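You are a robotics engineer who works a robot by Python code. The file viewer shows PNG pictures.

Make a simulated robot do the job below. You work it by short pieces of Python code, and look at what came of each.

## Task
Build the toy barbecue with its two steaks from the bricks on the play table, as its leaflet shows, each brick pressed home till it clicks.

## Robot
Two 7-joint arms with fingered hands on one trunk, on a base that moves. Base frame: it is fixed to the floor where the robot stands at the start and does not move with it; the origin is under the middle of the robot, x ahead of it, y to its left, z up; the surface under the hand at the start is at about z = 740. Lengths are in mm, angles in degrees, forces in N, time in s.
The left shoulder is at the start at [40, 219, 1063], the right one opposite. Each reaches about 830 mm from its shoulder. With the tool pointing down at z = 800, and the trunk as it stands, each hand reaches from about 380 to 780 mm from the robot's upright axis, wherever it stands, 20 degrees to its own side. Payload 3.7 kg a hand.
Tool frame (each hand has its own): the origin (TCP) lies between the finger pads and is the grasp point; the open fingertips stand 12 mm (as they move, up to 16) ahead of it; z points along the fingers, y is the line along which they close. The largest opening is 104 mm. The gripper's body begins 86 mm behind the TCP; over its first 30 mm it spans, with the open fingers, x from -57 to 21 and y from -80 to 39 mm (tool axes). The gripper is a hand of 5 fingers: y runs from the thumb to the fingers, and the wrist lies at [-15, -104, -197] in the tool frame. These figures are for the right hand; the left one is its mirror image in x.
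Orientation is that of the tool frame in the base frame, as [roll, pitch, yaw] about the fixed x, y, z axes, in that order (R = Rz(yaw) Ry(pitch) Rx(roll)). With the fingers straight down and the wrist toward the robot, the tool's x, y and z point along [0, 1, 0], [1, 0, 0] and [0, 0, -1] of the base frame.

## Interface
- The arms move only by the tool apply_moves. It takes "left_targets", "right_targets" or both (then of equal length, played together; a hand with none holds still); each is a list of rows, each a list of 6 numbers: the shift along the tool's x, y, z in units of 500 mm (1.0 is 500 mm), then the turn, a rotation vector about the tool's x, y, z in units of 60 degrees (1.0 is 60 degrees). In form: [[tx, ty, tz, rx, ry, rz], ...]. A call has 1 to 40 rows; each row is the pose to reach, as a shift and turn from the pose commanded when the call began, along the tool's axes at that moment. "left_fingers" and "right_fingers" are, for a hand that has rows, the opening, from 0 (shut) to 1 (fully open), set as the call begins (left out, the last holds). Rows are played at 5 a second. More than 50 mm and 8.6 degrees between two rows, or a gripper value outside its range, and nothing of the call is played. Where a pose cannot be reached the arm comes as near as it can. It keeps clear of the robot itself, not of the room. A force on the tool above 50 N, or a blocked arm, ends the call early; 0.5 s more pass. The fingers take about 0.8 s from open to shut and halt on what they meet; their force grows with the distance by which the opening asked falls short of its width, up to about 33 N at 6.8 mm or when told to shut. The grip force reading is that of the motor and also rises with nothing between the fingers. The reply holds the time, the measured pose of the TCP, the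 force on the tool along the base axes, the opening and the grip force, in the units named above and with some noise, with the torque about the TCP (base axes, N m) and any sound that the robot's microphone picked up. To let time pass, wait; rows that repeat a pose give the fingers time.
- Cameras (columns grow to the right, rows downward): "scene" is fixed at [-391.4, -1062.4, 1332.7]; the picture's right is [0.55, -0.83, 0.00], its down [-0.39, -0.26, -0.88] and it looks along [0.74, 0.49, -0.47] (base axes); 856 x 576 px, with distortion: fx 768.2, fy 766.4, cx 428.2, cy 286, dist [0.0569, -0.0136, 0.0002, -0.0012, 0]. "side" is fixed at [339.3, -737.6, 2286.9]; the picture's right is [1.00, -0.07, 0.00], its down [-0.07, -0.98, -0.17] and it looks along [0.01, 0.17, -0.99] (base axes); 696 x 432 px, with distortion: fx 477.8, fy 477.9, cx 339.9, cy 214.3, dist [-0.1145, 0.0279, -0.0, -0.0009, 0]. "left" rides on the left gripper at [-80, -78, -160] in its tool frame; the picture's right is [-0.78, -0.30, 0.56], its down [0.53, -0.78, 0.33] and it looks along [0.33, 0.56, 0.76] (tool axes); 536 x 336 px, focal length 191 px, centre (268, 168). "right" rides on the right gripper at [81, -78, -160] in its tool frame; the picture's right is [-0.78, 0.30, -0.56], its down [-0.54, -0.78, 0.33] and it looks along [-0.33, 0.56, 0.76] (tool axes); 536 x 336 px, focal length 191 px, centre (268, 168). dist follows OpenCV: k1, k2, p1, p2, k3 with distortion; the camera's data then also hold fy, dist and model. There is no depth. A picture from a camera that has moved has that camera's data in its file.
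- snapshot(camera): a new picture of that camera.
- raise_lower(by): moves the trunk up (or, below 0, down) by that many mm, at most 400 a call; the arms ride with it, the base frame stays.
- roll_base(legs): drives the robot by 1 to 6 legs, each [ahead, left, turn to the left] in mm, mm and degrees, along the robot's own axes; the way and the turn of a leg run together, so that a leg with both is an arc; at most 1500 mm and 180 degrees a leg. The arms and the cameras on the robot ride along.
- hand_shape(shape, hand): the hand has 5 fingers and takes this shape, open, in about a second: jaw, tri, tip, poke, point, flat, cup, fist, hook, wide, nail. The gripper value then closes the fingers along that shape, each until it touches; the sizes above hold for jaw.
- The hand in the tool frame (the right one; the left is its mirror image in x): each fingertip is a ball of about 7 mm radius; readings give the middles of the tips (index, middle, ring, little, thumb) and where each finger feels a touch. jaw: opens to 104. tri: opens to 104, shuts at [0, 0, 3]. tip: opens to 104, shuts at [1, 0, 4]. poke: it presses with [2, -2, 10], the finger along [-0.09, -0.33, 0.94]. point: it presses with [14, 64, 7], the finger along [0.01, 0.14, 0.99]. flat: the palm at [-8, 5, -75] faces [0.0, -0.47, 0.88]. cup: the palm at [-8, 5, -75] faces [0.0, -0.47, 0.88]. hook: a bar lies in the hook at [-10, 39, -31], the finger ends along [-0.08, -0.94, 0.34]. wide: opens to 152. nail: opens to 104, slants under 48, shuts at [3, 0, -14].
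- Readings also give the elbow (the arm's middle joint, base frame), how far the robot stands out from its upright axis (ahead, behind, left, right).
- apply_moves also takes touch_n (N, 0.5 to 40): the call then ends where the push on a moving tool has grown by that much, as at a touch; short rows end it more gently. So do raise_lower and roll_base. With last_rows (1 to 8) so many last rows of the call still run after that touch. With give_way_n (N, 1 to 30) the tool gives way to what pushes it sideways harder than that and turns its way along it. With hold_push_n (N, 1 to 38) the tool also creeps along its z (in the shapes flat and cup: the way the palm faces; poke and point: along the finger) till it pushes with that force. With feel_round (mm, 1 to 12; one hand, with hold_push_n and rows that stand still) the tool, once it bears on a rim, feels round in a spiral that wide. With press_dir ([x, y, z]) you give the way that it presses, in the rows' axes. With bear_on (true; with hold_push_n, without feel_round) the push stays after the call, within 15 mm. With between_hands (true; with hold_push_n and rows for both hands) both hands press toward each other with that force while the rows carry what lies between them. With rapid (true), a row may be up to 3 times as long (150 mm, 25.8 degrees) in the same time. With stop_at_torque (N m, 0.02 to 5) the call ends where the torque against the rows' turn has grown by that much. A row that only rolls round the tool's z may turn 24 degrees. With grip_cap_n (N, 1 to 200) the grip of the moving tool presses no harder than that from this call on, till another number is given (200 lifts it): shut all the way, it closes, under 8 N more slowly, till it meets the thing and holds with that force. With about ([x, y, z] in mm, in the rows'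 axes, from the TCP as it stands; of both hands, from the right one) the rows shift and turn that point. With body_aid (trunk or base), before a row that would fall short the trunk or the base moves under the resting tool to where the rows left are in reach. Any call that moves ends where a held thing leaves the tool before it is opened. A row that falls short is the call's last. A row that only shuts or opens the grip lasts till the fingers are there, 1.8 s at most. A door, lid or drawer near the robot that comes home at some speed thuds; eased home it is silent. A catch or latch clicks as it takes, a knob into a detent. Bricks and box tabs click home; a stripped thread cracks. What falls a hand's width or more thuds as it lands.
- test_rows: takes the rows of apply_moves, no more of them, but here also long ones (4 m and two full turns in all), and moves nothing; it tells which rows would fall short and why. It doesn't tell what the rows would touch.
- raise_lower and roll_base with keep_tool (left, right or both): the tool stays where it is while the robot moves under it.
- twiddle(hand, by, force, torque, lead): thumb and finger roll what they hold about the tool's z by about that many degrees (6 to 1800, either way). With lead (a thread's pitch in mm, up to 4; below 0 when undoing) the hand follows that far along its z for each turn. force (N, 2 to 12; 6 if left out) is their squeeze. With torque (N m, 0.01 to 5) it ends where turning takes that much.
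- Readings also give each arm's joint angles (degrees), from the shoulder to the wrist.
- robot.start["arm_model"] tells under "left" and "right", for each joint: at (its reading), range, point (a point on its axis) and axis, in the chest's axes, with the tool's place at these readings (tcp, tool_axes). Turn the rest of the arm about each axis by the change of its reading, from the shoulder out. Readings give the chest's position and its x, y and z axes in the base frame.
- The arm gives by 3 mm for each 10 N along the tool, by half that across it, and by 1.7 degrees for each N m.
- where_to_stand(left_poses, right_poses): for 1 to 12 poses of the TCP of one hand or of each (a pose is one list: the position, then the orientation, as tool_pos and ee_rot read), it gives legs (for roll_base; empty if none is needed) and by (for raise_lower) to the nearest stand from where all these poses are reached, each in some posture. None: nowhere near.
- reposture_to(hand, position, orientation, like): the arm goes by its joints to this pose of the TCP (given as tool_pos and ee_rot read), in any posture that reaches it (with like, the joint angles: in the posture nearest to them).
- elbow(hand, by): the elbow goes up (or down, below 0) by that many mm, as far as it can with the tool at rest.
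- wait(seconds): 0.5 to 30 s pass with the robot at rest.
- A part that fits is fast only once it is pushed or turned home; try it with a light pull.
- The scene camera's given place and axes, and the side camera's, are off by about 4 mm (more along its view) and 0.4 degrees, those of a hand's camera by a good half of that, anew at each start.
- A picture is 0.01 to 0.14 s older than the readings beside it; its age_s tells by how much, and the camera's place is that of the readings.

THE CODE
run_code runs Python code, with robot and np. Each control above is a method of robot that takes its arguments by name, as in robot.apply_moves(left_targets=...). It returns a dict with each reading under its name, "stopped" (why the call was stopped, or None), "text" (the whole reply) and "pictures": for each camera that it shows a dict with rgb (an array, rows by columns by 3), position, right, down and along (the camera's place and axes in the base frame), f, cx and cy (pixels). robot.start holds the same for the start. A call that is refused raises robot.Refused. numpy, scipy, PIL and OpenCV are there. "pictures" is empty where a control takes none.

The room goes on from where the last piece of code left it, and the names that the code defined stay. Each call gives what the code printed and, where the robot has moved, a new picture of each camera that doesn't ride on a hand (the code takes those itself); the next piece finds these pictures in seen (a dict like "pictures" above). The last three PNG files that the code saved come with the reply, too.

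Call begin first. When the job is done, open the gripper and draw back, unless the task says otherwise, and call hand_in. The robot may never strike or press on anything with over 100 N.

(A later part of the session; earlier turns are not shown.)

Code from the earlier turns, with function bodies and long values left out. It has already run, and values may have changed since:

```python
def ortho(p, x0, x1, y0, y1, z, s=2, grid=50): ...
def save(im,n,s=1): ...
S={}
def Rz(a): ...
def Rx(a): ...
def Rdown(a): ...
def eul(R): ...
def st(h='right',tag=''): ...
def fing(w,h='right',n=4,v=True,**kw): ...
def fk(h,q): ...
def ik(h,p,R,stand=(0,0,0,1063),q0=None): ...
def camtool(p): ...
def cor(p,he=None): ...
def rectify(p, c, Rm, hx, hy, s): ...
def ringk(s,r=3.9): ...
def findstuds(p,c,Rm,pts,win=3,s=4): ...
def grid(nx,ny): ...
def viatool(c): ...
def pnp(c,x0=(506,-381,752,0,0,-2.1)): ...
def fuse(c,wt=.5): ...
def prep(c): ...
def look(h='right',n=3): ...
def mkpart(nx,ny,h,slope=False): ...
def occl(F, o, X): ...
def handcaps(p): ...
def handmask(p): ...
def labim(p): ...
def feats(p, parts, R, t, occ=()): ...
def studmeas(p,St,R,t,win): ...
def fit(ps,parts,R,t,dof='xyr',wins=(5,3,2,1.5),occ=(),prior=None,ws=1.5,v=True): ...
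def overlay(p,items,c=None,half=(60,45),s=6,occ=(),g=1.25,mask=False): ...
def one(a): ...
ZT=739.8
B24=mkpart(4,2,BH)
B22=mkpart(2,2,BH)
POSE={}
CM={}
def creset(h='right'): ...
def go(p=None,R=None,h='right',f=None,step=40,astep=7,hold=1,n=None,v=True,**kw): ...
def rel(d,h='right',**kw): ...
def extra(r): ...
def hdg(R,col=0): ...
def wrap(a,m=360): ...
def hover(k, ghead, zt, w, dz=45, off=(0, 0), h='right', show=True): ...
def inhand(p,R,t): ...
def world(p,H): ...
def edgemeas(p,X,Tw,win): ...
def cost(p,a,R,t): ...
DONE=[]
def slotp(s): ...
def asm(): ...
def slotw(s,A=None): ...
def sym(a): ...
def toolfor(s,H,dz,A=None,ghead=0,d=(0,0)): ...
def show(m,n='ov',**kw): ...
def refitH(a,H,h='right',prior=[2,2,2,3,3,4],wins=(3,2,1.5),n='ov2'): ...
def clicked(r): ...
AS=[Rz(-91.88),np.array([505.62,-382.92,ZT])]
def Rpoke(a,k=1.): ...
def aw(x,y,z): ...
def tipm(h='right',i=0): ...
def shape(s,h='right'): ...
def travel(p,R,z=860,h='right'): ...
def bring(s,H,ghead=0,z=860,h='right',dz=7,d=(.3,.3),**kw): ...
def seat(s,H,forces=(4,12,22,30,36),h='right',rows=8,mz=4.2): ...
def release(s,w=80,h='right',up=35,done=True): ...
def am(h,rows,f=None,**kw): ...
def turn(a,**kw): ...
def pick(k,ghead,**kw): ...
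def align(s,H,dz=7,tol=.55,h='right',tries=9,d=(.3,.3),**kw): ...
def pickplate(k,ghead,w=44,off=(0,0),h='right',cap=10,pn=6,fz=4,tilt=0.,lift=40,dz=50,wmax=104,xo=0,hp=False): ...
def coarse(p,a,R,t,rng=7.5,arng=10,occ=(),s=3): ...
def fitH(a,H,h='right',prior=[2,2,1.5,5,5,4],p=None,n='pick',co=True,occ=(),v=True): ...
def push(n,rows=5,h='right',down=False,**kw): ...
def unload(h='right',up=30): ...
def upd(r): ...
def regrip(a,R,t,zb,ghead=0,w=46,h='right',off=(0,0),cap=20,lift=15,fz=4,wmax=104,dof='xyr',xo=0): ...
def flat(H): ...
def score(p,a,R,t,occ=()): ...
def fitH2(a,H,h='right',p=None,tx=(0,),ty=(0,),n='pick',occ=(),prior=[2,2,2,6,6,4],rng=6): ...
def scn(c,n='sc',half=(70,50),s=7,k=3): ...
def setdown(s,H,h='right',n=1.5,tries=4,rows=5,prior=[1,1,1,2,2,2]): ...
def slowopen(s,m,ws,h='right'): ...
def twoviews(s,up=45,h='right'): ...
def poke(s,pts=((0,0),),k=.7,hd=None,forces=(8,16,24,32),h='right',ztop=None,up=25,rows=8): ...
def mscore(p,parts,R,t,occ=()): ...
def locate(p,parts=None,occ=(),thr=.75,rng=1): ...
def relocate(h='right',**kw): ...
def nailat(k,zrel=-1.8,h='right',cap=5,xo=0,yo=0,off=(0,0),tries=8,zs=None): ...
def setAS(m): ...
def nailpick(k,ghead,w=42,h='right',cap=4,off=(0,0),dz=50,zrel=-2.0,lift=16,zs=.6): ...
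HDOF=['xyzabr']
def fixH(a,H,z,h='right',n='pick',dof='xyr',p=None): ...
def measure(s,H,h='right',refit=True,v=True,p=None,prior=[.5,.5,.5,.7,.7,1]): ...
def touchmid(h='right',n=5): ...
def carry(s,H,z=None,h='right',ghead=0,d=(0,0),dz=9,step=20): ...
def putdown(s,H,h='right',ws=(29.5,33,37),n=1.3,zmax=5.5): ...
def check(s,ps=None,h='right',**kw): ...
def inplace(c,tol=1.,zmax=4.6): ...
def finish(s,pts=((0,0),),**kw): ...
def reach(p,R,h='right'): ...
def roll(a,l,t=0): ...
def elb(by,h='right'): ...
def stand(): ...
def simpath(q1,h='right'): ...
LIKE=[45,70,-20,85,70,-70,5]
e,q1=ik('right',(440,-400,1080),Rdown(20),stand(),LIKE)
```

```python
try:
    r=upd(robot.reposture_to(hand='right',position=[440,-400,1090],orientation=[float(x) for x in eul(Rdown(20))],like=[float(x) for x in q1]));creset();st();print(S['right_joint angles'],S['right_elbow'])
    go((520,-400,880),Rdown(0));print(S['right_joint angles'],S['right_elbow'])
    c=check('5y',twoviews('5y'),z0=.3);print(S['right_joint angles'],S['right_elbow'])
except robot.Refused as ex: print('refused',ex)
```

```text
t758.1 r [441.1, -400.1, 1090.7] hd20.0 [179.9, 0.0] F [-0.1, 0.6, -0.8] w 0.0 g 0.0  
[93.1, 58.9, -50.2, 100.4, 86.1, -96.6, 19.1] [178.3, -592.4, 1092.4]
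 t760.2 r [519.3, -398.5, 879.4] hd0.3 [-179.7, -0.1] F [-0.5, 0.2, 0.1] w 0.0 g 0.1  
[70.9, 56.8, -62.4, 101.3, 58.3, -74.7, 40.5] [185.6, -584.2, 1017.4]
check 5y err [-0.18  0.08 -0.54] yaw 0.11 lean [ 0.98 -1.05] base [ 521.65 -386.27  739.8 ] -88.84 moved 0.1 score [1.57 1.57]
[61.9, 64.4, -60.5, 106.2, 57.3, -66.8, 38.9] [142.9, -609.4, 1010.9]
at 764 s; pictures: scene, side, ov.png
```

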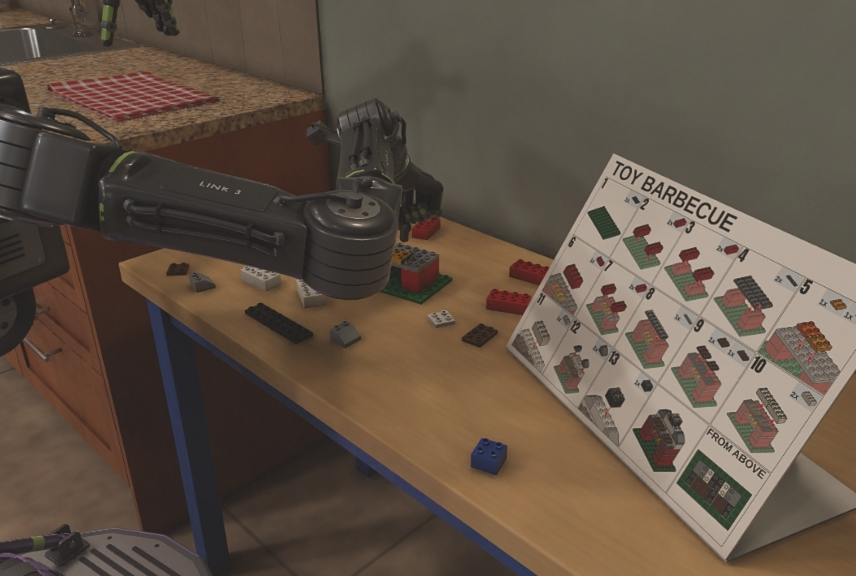

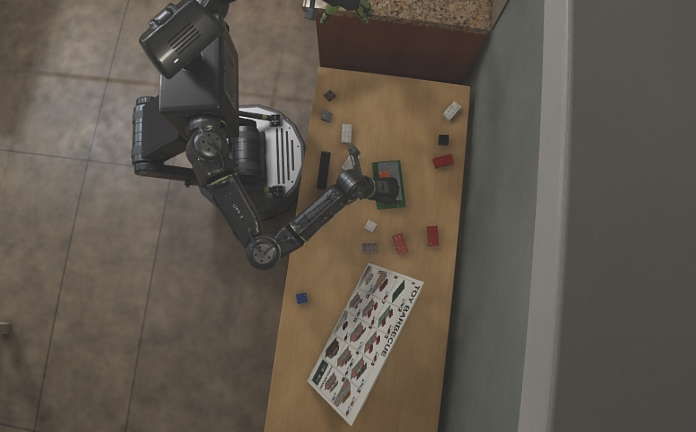

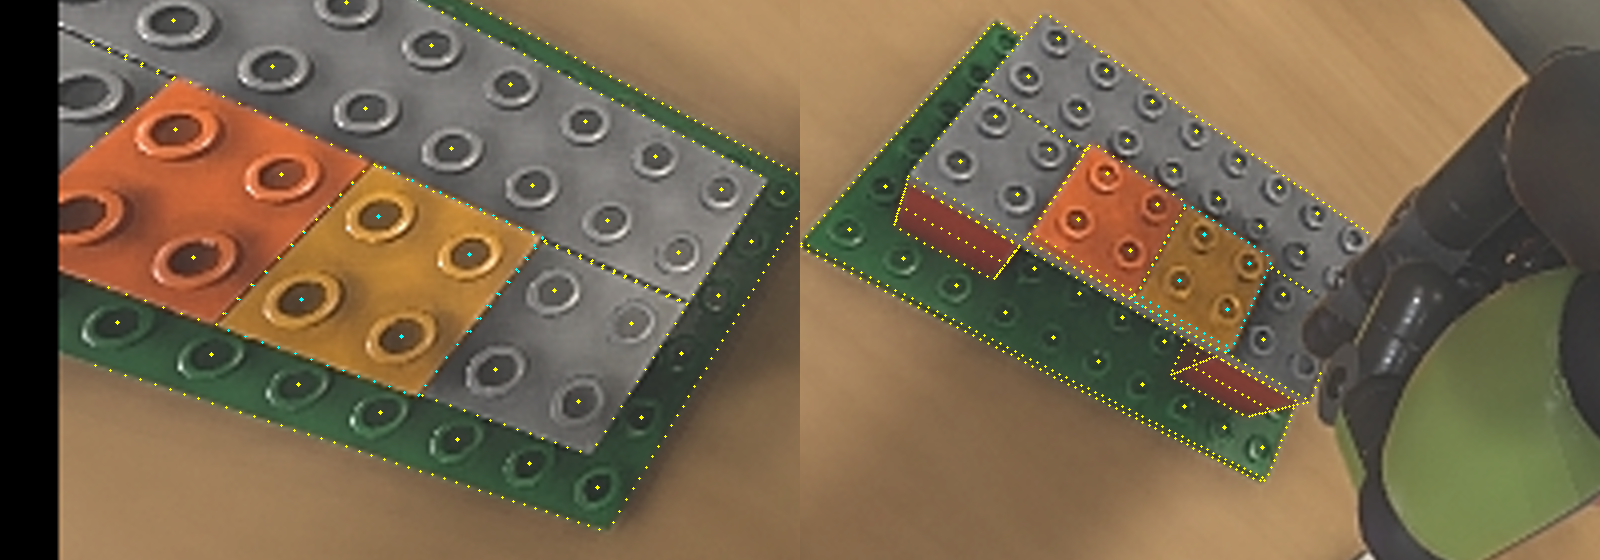

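```python
DONE.append('5y')
go((500,-440,880),Rdown(-10),v=False);shape('tri');fing(50,v=False);turn(11)
HDOF[0]='xyzabr'
go((640,-555,850),Rdown(0),v=False);reach((650,-568,755),Rdown(0));print(S['right_joint angles'],S['right_elbow'])
H=pick('D',0,zb=14.5,w=50,cap=14)
```

```text
[-28.2, -101.5, 10.1] None []
 t769.4 r [551.1, -330.7, 881.6] hd1.1 [179.8, -0.2] F [0.3, -0.4, -0.1] w 50.0 g 0.0  
every row is in reach
right fingertips at the last pose, as now bent (base frame): [[685.0, -560.0, 750.0], [685.0, -577.0, 750.0], [645.0, -593.0, 809.0], [644.0, -604.0, 816.0], [620.0, -568.0, 751.0]]
[69.2, 64.8, -58.8, 60.1, 74.6, -59.1, 2.5] [241.0, -562.1, 1025.0]
fit [ 650.06 -567.7   739.8 ] ang [ 0.    0.   89.19] n 216 studs 14 med 0.21 p80 0.64
!! off by [ 2.94  2.9  -1.9 ]
pick err [-3.1  -2.91 -2.  ]
pick err [ 0.15 -1.22  0.85]
 t778.3 r [651.3, -568.1, 759.7] hd-0.8 [179.9, 0.0] F [0.06, -0.19, 0.1] w 25.9 g 13.9  ['right_touch: [[9.6, 13.6, 3.8], [-7.2, 13.6, 3.2], -, -, [-0.4, -17.5, 3.6]]']
H0 [-0.21 -1.43 20.04]
 t779.8 r [650.7, -567.9, 803.3] hd-0.8 [179.8, 0.0] F [-0.12, 0.18, 0.52] w 25.7 g 14.5  ['right_touch: [[9.2, 13.8, 3.4], [-7.8, 14.6, 2.5], -, -, [0.9, -17.7, 2.8]]']
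fit [ 649.39 -568.5   783.85] ang [-0.4   0.62 90.3 ] n 68 studs 4 med 0.09 p80 0.19
H [ 0.18 -1.61 20.03] [ 0.6  -0.23] -1.1
at 780 s; pictures: scene, side, pick.png
```

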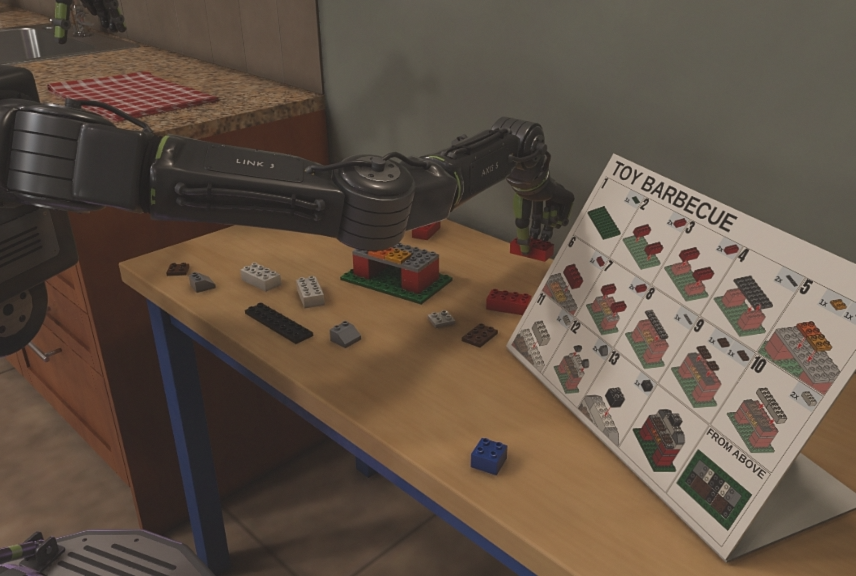

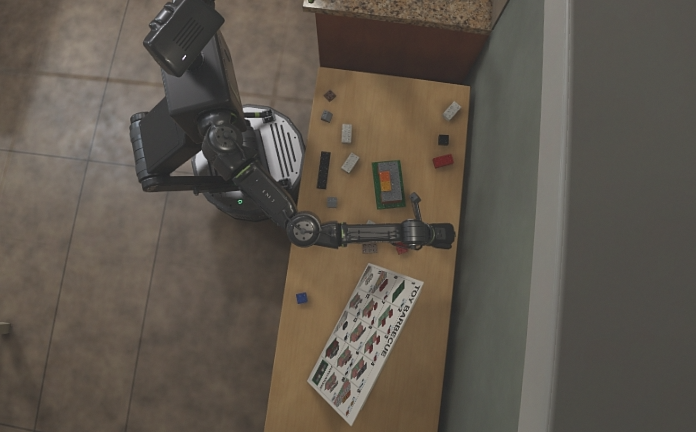

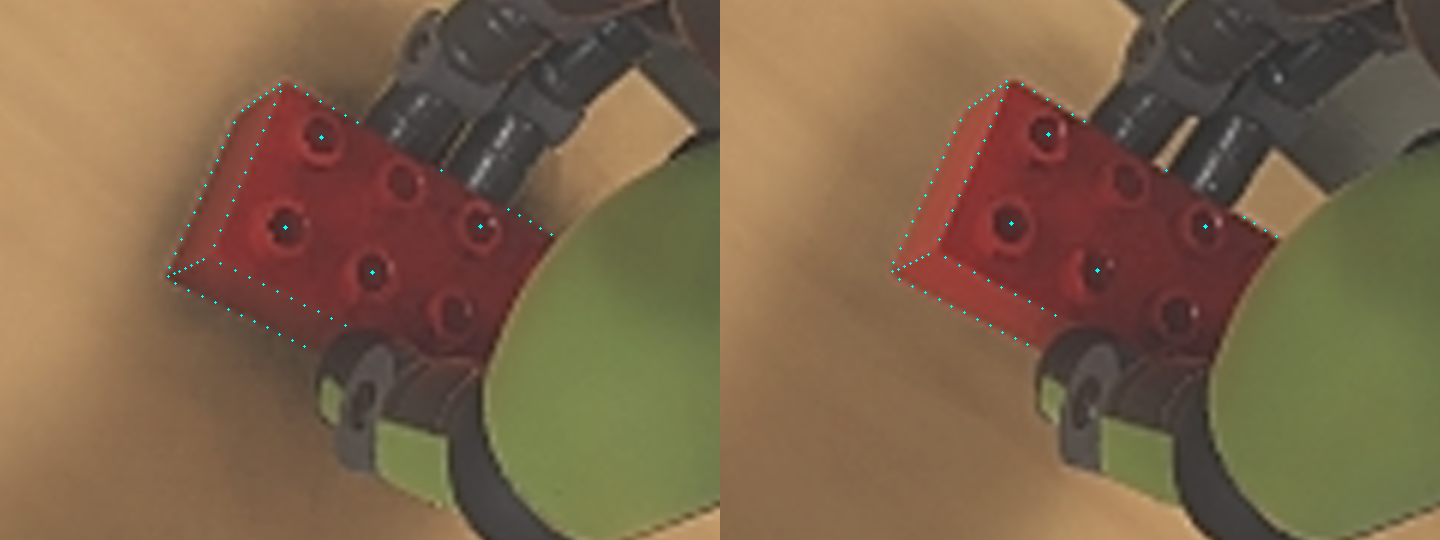

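```python
m=carry('6',H,z=860,dz=9,d=(0.2,.8))
c=putdown('6',H,n=2.5,ws=(29,32.5,36,40))
```

```text
6 err [ 1.58  0.42 30.02] yaw -0.15 lean [ 0.07 -0.47] base [ 522.23 -385.3   739.56] -88.84 sc 1.33 1.33
6 err [ 1.01  1.11 10.55] yaw -0.24 lean [ 0.02 -1.67] base [ 522.42 -385.54  740.03] -88.91 sc 1.34 1.49
6 err [-0.12  1.11  9.99] yaw -0.18 lean [ 0.18 -1.52] base [ 522.12 -385.64  739.93] -88.86 sc 1.35 1.40
push2.5 t788.1 r [540.2, -384.8, 815.9] hd0.1 [-179.6, -0.7] F [-0.02, 0.12, -0.21] w 25.7 g 13.9  ['right_touch: [[9.2, 13.5, 4.2], [-8.6, 13.7, 3.6], -, -, [0.9, -17.6, 3.4]]']
6 err [0.59 2.03 3.53] yaw -0.32 lean [-0.04 -2.47] base [ 521.6  -385.58  739.63] -88.84 sc 1.32 1.40
push2.5 t789.4 r [539.8, -385.6, 814.0] hd0.2 [-179.7, -0.7] F [-0.29, -0.73, 1.14] w 25.4 g 14.1  ['right_touch: [[8.3, 13.8, 3.5], [-9.0, 13.8, 3.8], -, -, [2.0, -17.2, 4.1]]']
6 err [0.92 0.94 2.4 ] yaw -0.31 lean [-0.91 -0.79] base [ 521.28 -385.52  739.38] -88.79 sc 1.35 1.50
6 err [0.88 0.89 2.24] yaw -0.16 lean [-0.87 -0.54] base [ 521.12 -385.46  739.5 ] -88.76 sc 1.31 1.53
6 err [0.95 0.87 1.98] yaw 0.07 lean [-0.81 -0.19] base [ 522.51 -384.99  739.88] -88.84 sc 1.31 1.63
6 err [0.81 0.76 2.5 ] yaw -0.10 lean [-0.63 -0.37] base [ 521.98 -385.64  739.95] -88.84 sc 1.35 1.50
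6 err [0.86 0.96 2.24] yaw 0.05 lean [-0.58 -0.44] base [ 522.24 -385.89  739.93] -88.79 sc 1.35 1.41
 t792.8 r [540.3, -385.7, 812.3] hd0.1 [-179.7, -0.7] F [-0.31, 0.36, 0.02] w 38.6 g 0.1  
check 6 err [0.13 0.55 3.3 ] yaw -0.08 lean [-0.33 -1.1 ] base [ 522.43 -385.66  739.8 ] -88.78 moved 0.3 score [1.86 1.37]
at 799 s; pictures: scene, side, ov.png
```

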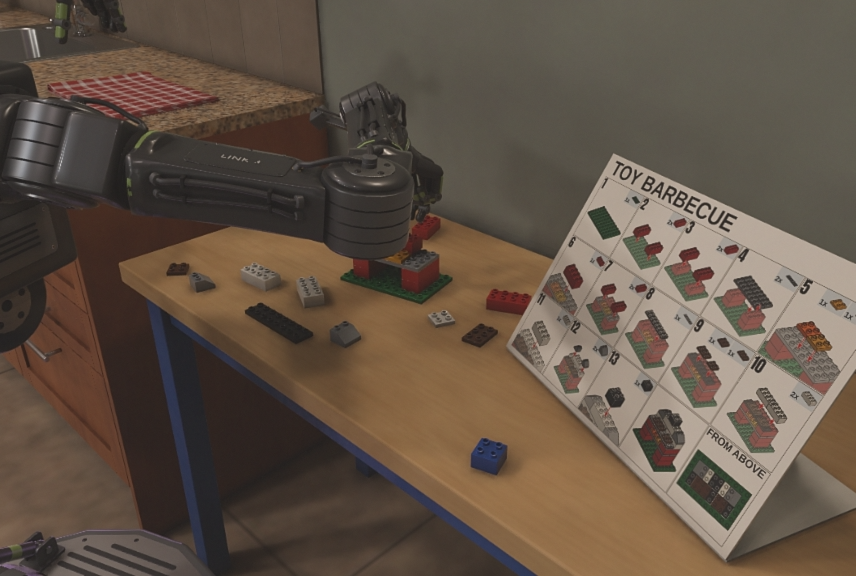

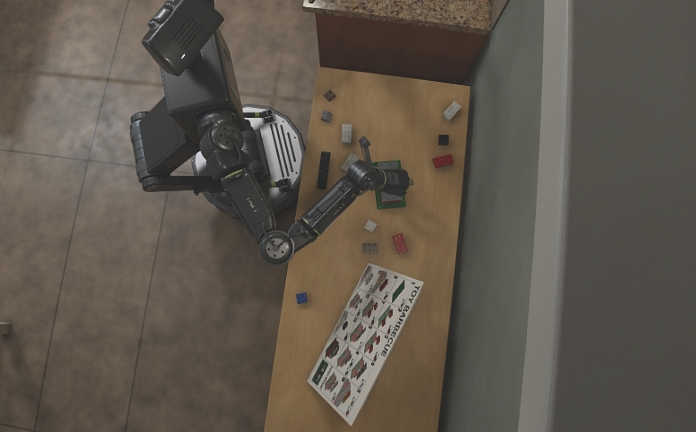

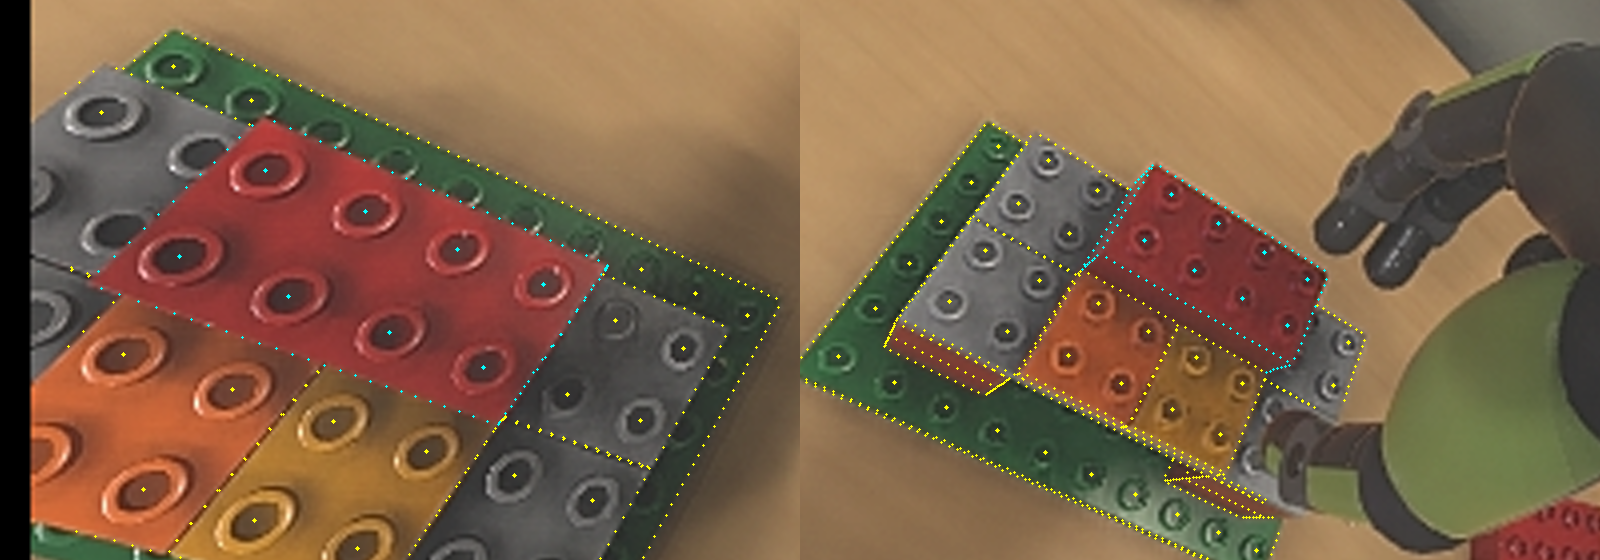

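```python
ok=finish('6',[(0,1.5),(-16,1.5),(16,1.5)],forces=(8,16,24,32));print(DONE)
if '6' in DONE:
    go((560,-370,880),Rdown(5),v=False);shape('tri');fing(82,v=False)
    go((690,-320,860),Rdown(10),v=False);r=reach((712,-320,755),Rdown(10.4))
    H=pick('B',10,w=80)
```

```text
push3 t804.8 r [535.6, -388.7, 822.5] hd0.5 [160.6, -5.2] F [-0.33, -0.08, 0.75] w 0.0 g 0.1  ['right_touch: [[0.2, 3.9, 9.4], -, -, -, -]']
push3 t806.7 r [535.9, -388.9, 822.3] hd0.3 [160.8, -5.2] F [0.61, -0.27, 2.97] w 0.0 g 0.1  ['right_touch: [[3.0, 0.0, 8.6], -, -, -, -]']
  tip [ 1.54 -2.46  2.04]
push8 t808.5 r [534.3, -387.9, 821.0] hd0.3 [160.3, -5.3] F [-1.73, -0.09, 6.91] w 0.0 g 0.1  ['right_touch: [[1.0, 1.6, 8.9], -, -, -, -]']
  tip [ 1.34 -2.15  1.44]
push16 t810.6 r [534.4, -387.6, 820.2] hd0.4 [160.0, -5.2] F [-1.06, 0.09, 13.94] w 0.0 g 0.1  ['right_touch: [[-1.4, 3.4, 8.9], -, -, -, -]']
  tip [-0.57 -1.43 -0.36]
push24 t812.7 r [537.1, -387.2, 819.4] hd0.2 [159.2, -5.2] F [0.95, -1.12, 22.21] w 0.0 g 0.1  ['right_touch: [[-1.0, 2.0, 9.2], -, -, -, -]']
  tip [-0.16 -0.03 -0.96]
   >> 814.8 heard: click
push32 t814.8 r [536.7, -386.9, 819.4] hd0.3 [158.8, -5.3] F [3.1, -1.75, 30.23] w 0.0 g 0.1  ['right_touch: [[0.8, -1.9, 8.3], -, -, -, -]', 'heard: click']
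  tip [-2.02 -4.37 -0.07]
clicked True
check 6 err [ 0.04  0.47 -0.25] yaw 0.01 lean [-0.15 -1.6 ] base [ 518.66 -384.61  739.8 ] -90.42 moved 0.6 score [1.84 1.4 ]
['2a', '2b', '3a', '3b', '4f', '4b', '5o', '5y', '6']
every row is in reach
right fingertips at the last pose, as now bent (base frame): [[759.0, -303.0, 752.0], [762.0, -320.0, 752.0], [711.0, -345.0, 811.0], [712.0, -356.0, 818.0], [665.0, -328.0, 753.0]]
fit [ 711.52 -320.06  739.8 ] ang [ 0.    0.   10.29] n 248 studs 16 med 0.16 p80 0.36
pick err [-0.08 -1.93 -0.49]
pick err [-0.73  0.    0.25]
pick err [-0.97 -0.2   0.46]
 t835.3 r [711.9, -318.9, 758.7] hd10.4 [-179.9, 0.3] F [-0.07, 0.02, 0.14] w 48.4 g 33.3  ['right_touch: [[9.1, 30.2, 3.2], [-9.9, 31.0, 5.0], -, -, [0.6, -32.5, 3.5]]']
H0 [-1.52 -1.22 19.24]
 t836.9 r [711.6, -320.6, 804.9] hd10.4 [180.0, 0.3] F [0.02, 0.61, -0.21] w 48.0 g 33.0  ['right_touch: [[9.9, 30.2, 4.0], [-9.5, 30.5, 3.5], -, -, [0.1, -32.7, 2.4]]']
fit [ 709.65 -321.95  784.33] ang [-0.64 -0.24 10.85] n 81 studs 7 med 0.08 p80 0.16
H [-1.52 -1.13 19.36] [ 0.42 -0.31] 89.6
at 837 s; pictures: scene, side, ov.png, pick.png
```

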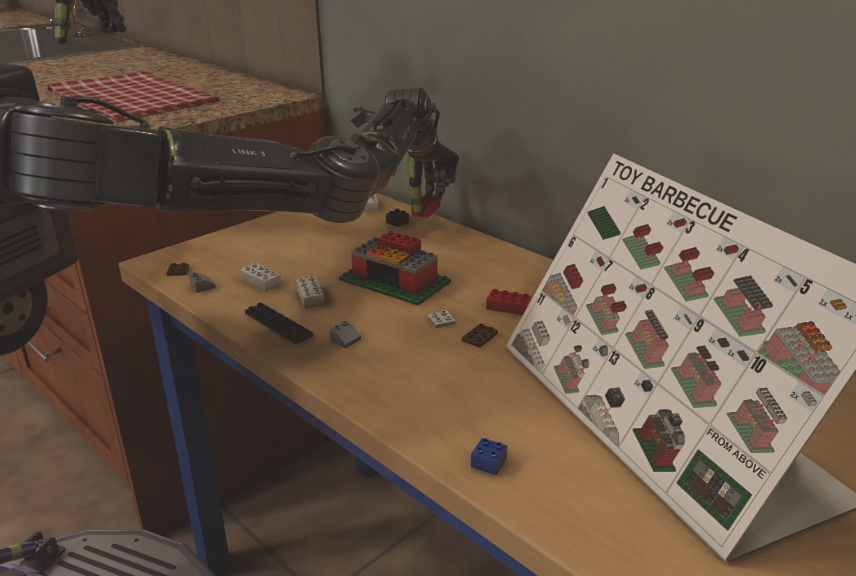

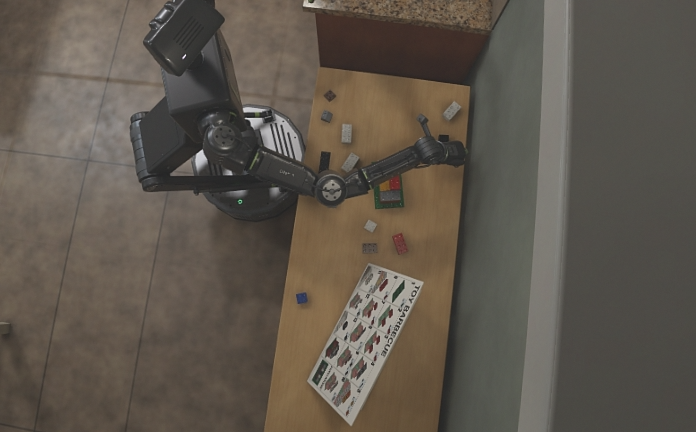

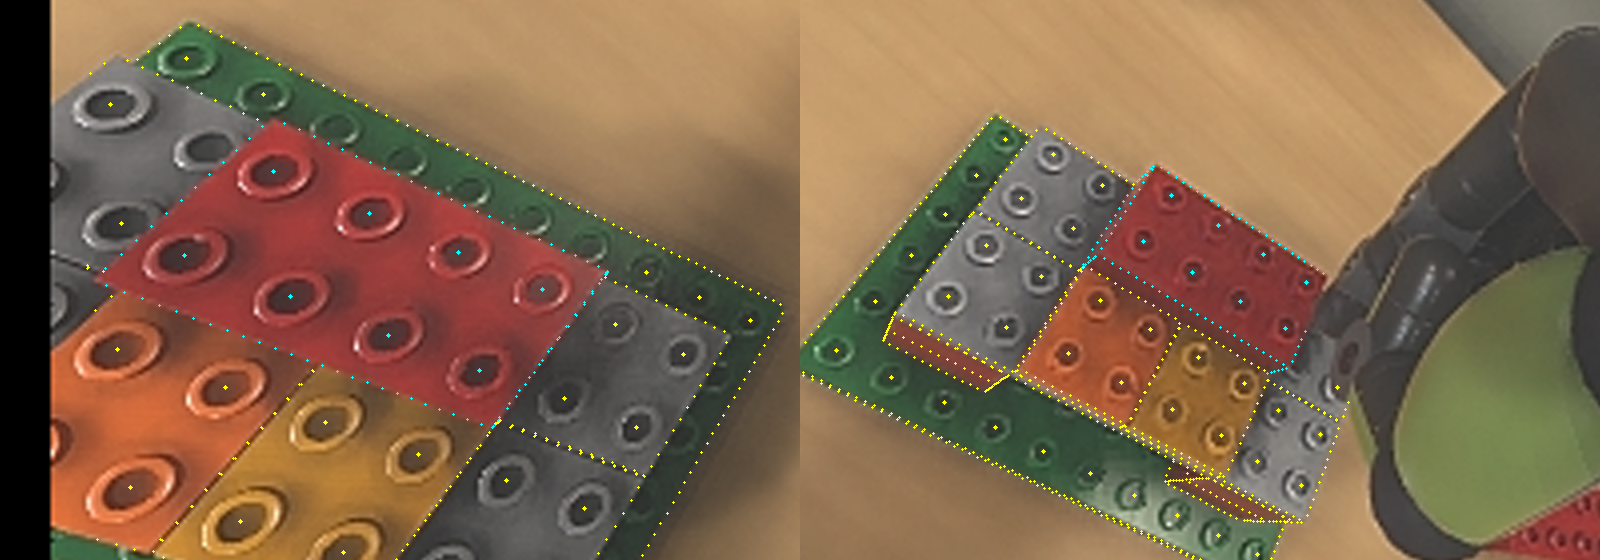

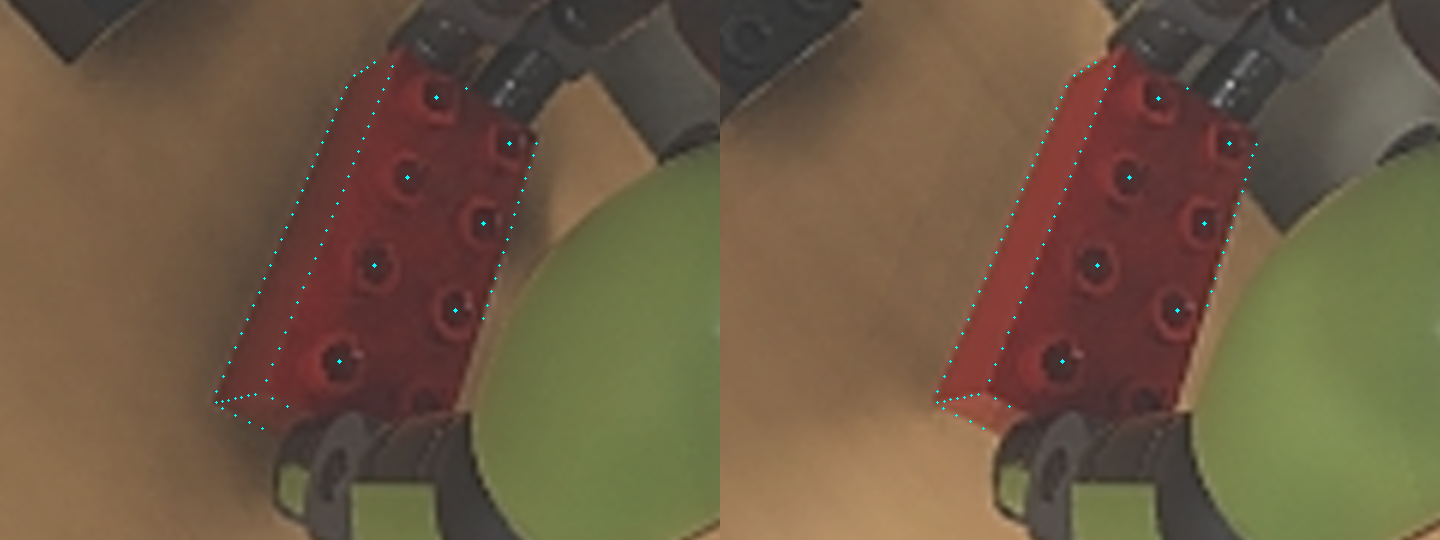

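```python
def beside(s,H,d0,d1,z=870,dz=7,ghead=0,h='right'):
    q,Rq=toolfor(s,H,34,ghead=ghead,d=d0);c=CM[h]['p'];z=max(z,q[2])
    go([c[0],c[1],z],None,h,step=15,v=False,hold=0);go([q[0],q[1],z],Rq,h,step=25,astep=5,v=False,hold=0);go(q,Rq,h,step=10,hold=2,v=False)
    m=measure(s,H,h);setAS(m)
    q,Rq=toolfor(s,H,27,ghead=ghead,d=d0);go(q,Rq,h,step=5,hold=2,v=False);m=measure(s,H,h);setAS(m)
    q,Rq=toolfor(s,H,dz+.5,ghead=ghead,d=d0);r=go(q,Rq,h,step=4,hold=2,v=False,touch_n=2)
    if r['stopped']: raise Exception('touched')
    m=align(s,H,dz=dz,d=d1,h=h);show(m,half=(100,70),s=5);return m
m=beside('7a',H,(-2.8,0),(-.3,.3))
ok=seat('7a',H)
```

```text
>> 838.3 heard: thud
 t838.3 r [710.4, -320.0, 849.6] hd10.4 [-179.9, 0.2] F [-0.1, -0.6, 0.2] w 10.3 g 0.0 STOP:stopped in row 5 (right hand): the held thing left the tool; the commanded pose is now the measured one ['heard: thud']
7a err [-5.49 -1.16 33.84] yaw 0.28 lean [5.14 1.15] base [ 518.91 -385.19  738.83] -90.60 sc 1.23 0.17
7a err [-2.19 -0.   26.3 ] yaw -2.08 lean [-0.14  3.2 ] base [ 518.91 -385.19  740.61] -90.48 sc 1.17 0.18
7a err [-4.57  1.23  6.55] yaw 0.69 lean [ 4.67 -3.88] base [ 518.55 -385.47  740.08] -90.40 sc 1.16 0.35
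7a err [ 0.33 -3.48  7.9 ] yaw -1.73 lean [0.33 4.8 ] base [ 518.84 -385.83  739.47] -90.49 sc 1.18 0.19
7a err [0.37 4.32 6.76] yaw 1.49 lean [0.59 0.35] base [ 518.78 -384.76  739.35] -90.55 sc 1.21 0.11
7a err [ 1.59 -3.79  6.75] yaw -0.76 lean [-1.22  5.8 ] base [ 518.46 -385.85  739.68] -90.43 sc 1.18 0.45
7a err [-8.34  1.22 17.18] yaw 1.08 lean [ 7.59 -0.56] base [ 518.82 -385.52  740.12] -90.50 sc 1.19 0.38
7a err [ 1.52  1.34 -2.76] yaw -2.35 lean [-0.42  0.49] base [ 518.56 -388.59  740.38] -90.45 sc 1.19 0.17
7a err [-5.31 -2.29  7.33] yaw 1.40 lean [12.57  2.39] base [ 518.28 -389.1   739.  ] -90.55 sc 1.11 0.22
  searched: score 1.24 [ 517.75 -391.64  739.57]
7a err [4.66 4.83 6.39] yaw 2.40 lean [-5.46 -9.98] base [ 517.75 -391.64  739.57] -90.64 sc 1.24 0.27
  searched: score 1.19 [ 518.8  -391.    740.73]
7a err [-4.33 -2.88  6.23] yaw -0.03 lean [ 1.61 -0.34] base [ 518.8  -391.    740.73] -90.60 sc 1.19 0.40
push4 t852.3 r [518.7, -339.5, 806.8] hd-2.7 [179.9, -0.2] F [0.18, -0.22, 0.88] w 0.0 g 33.6  
  searched: score 1.23 [ 518.96 -391.2   740.23]
7a err [ 0.4  -6.35 -4.99] yaw -0.31 lean [0.04 3.28] base [ 518.96 -391.2   740.23] -90.63 sc 1.23 0.39
push12 t854.2 r [521.0, -339.7, 804.8] hd-2.9 [179.6, -0.5] F [0.41, -1.48, 10.41] w 0.0 g 32.8  
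  searched: score 1.21 [ 519.58 -390.83  739.33]
7a err [ 1.43 -1.2  -9.37] yaw -0.02 lean [-0.19 -0.27] base [ 519.58 -390.83  739.33] -90.58 sc 1.21 0.18
push22 t855.9 r [521.7, -340.8, 805.5] hd-3.0 [178.9, -0.8] F [1.05, -2.77, 19.81] w 0.0 g 32.9  ['right_touch: [[3.9, 3.1, 6.6], -, -, -, -]']
  searched: score 1.17 [ 518.85 -391.58  740.5 ]
7a err [ 2.25  0.31 -6.71] yaw -7.32 lean [-12.4    3.89] base [ 518.85 -391.58  740.5 ] -90.59 sc 1.17 0.24
push30 t857.9 r [522.4, -339.6, 804.5] hd-3.0 [178.6, -0.9] F [1.67, -3.17, 28.42] w 0.0 g 33.5  ['right_touch: [[5.0, 2.5, 6.8], -, -, -, -]']
  searched: score 1.13 [ 519.49 -390.73  739.87]
7a err [ 5.05  0.13 -6.71] yaw -7.94 lean [-21.29   6.27] base [ 519.49 -390.73  739.87] -90.59 sc 1.13 0.36
push36 t859.7 r [522.9, -339.4, 804.3] hd-3.0 [178.4, -0.9] F [0.55, -3.31, 35.0] w 0.0 g 32.7  ['right_touch: [[4.3, 2.1, 5.8], -, -, -, -]']
  searched: score 1.12 [ 519.6  -391.    740.02]
7a err [ 1.37  0.09 -6.59] yaw -3.56 lean [-18.3    5.46] base [ 519.6  -391.    740.02] -90.58 sc 1.12 0.46
at 860 s; pictures: scene, side, ov.png
```

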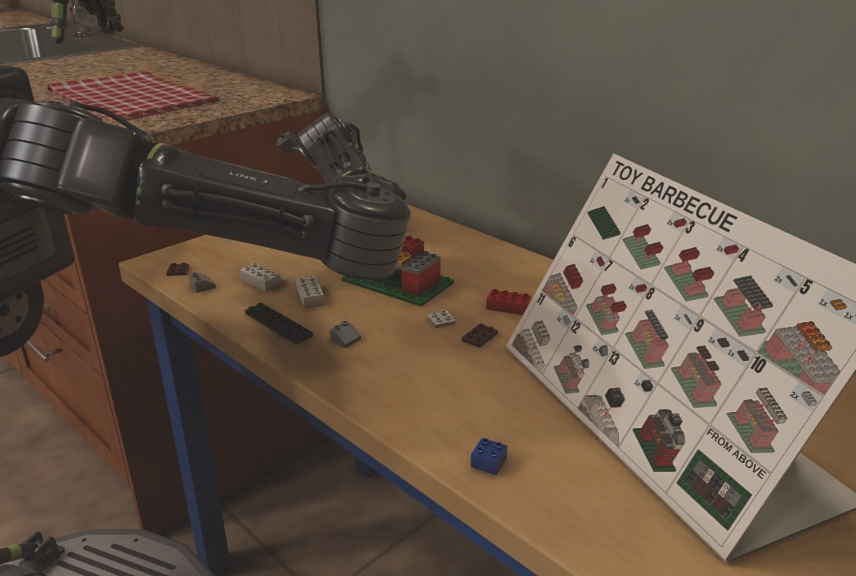

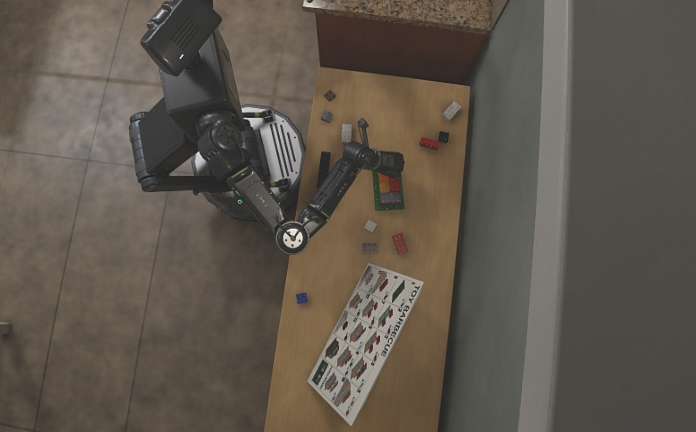

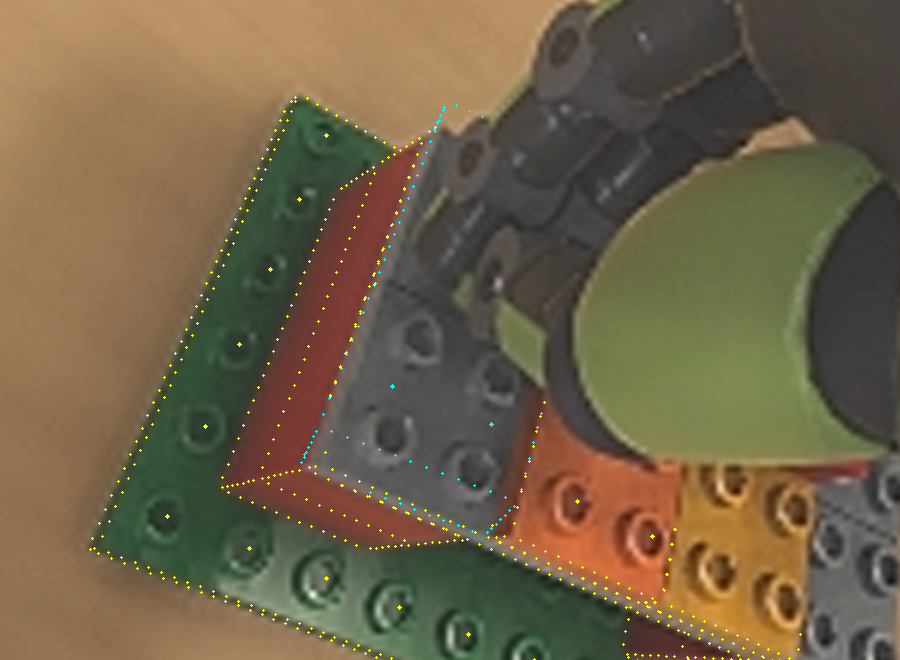

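```python
_am1=am
def am(h,rows,f=None,**kw):
    r=_am1(h,rows,f,**kw)
    if r['stopped'] and 'left the tool' in r['stopped']: st(h);raise Exception('lost the part')
    return r
unload(up=70);fing(70,v=False)
go((540,-420,880),Rdown(0),hold=2,v=False);p=relocate();i0=overlay(p,[(asm(),*AS)],half=(100,70),s=4)
go((660,-330,860),Rdown(0),hold=2,v=False);p1=look()
go((610,-260,850),Rdown(0),hold=2,v=False);p2=look()
save(i0,'ov')
save(np.hstack([ortho(p,610,780,-330,-190,750,4,20) for p in(p1,p2)]),'o1')
scn((690,-255,750),half=(50,35),s=8)
```

```text
searched: score 1.42 [ 518.75 -391.38  739.42]
model [ 518.75 -391.38  739.42] -90.60 score 1.42
at 870 s; pictures: scene, side, ov.png, o1.png, sc.png
```

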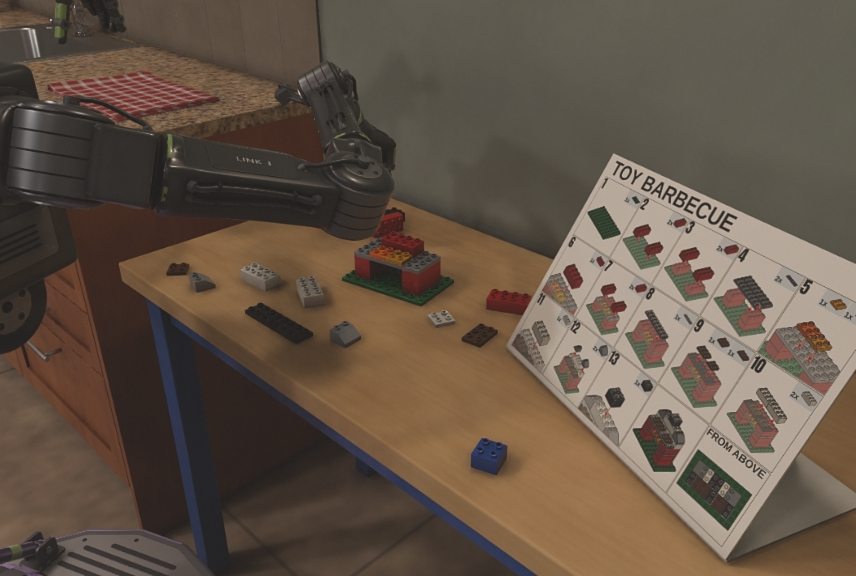

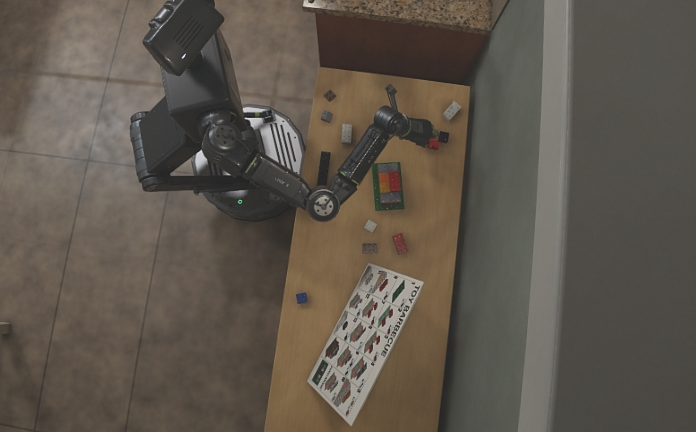

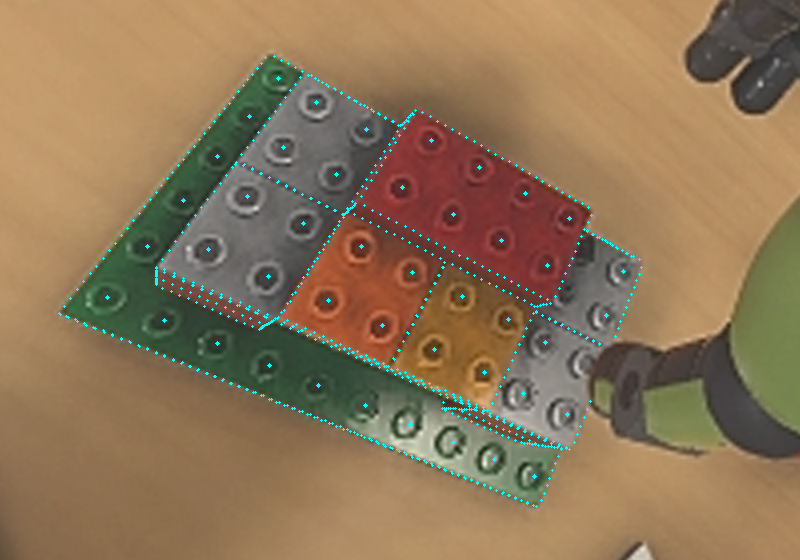

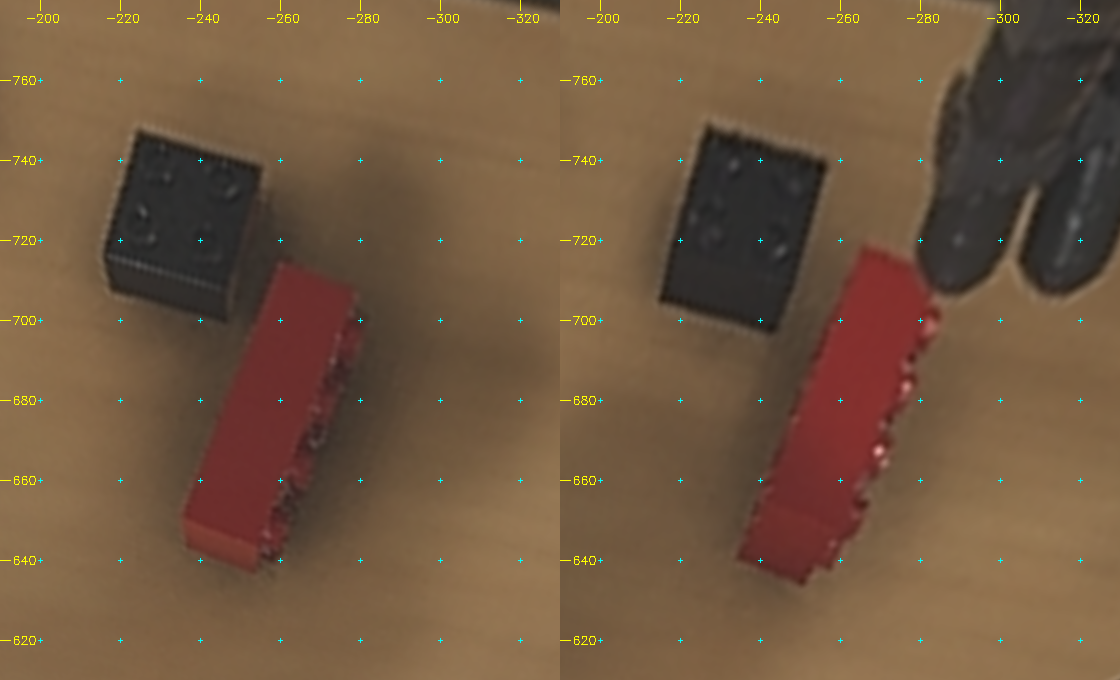

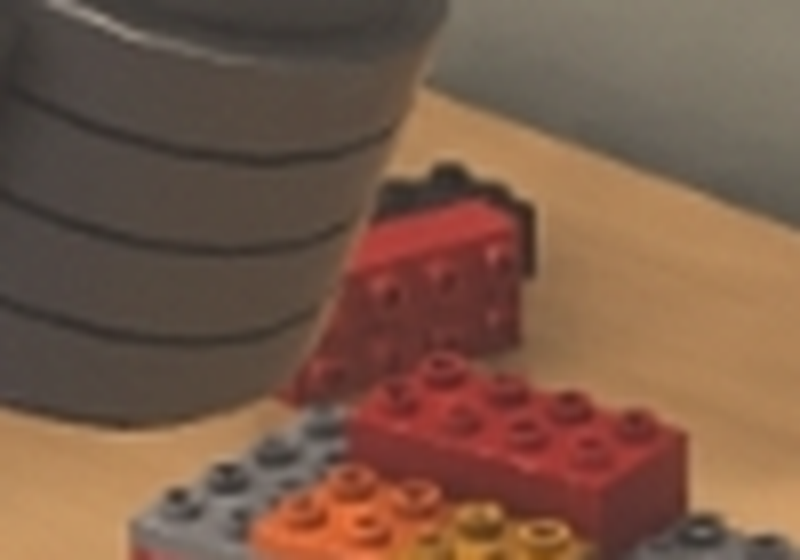

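```python
Rb=Rz(-20)@Rx(90)
Rb,tb=fit([p1,p2],one(B24),Rb,[675,-248,ZT+15.9],'xyr',wins=(5,3,2,1.5))
POSE['N']=fit([p1,p2],one(B22),Rz(-15),[724,-236,ZT],'xyr',wins=(5,3,2,1.5),occ=[(B24,Rb,tb)])
cb=tb+Rb@[0,0,10];g=hdg(Rb);print(cb,g)
shape('tip');fing(80,v=False)
tg=cb+[0,0,3.3];go(tg+[0,0,50],Rdown(g),hold=2,v=False);go(tg+[0,0,25],hold=2,v=False)
p=look();Rb,tb=fit(p,one(B24),Rb,tb,'xyr',wins=(3,2,1.5));cb=tb+Rb@[0,0,10];tg=cb+[0,0,3.3]
go(tg,step=5,touch_n=2)
for i in range(3):
    p=look();R,t=fit(p,one(B24),Rb,tb,'xyr',wins=(3,2,1.5),v=False);e=t+R@[0,0,10]+[0,0,3.3]-p['tp'];print(e)
    if np.abs(e).max()<1: break
    rel(e*.6,hold=2,v=False)
fing(0,n=7,grip_cap_n=10);H=inhand(p,R,t)
rel((0,0,15),step=5,hold=2);p=look();R,t=fit(p,one(B24),*world(p,H),'xyzabr',wins=(3,2,1.5),prior=[2,2,1,3,3,3]);H=inhand(p,R,t);save(overlay(p,[(one(B24),R,t)]),'pick')
go((660,-330,785),Rdown(0),step=12,astep=4,hold=2)
reach((660,-330,765),Rx(-55)@Rdown(0))
```

```text
fit [ 674.85 -247.79  755.7 ] ang [ 90.     0.   -21.16] n 249 studs 0 med 0.28 p80 0.73
fit [ 722.58 -235.78  739.8 ] ang [  0.     0.   -15.93] n 151 studs 6 med 0.17 p80 0.38
[ 671.24 -257.11  755.7 ] -21.157961245627984
fit [ 675.11 -248.44  755.7 ] ang [ 90.     0.   -21.43] n 129 studs 3 med 0.15 p80 0.65
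 t876.2 r [672.2, -256.1, 756.8] hd-21.0 [-179.9, 0.0] F [0.0, 0.2, 0.1] w 79.6 g 0.0  
[-1.86  0.14  2.63]
[-0.19  0.26  0.55]
 t879.5 r [671.4, -257.5, 758.7] hd-21.0 [-179.9, 0.0] F [0.03, 0.08, 0.01] w 58.8 g 10.0  ['right_touch: [[-0.1, 30.5, 3.6], -, -, -, [-0.4, -32.9, 3.4]]']
 t880.6 r [670.2, -256.9, 775.6] hd-21.0 [-179.9, -0.1] F [-0.38, 0.14, -0.02] w 58.2 g 10.3  ['right_touch: [[0.6, 30.1, 3.8], -, -, -, [0.3, -33.2, 3.0]]']
fit [ 672.71 -245.4   775.84] ang [ 86.69   3.45 -22.43] n 96 studs 1 med 0.21 p80 0.58
 t882.6 r [659.5, -331.3, 785.7] hd-0.2 [179.8, -0.3] F [-0.55, 0.26, 0.18] w 58.2 g 9.8  ['right_touch: [[-0.4, 29.9, 4.0], -, -, -, [0.5, -33.7, 2.9]]']
every row is in reach
right fingertips at the last pose, as now bent (base frame): [[695.0, -334.0, 762.0], [657.0, -287.0, 806.0], [656.0, -291.0, 823.0], [655.0, -293.0, 836.0], [621.0, -333.0, 763.0]]
at 883 s; pictures: scene, side, pick.png
```

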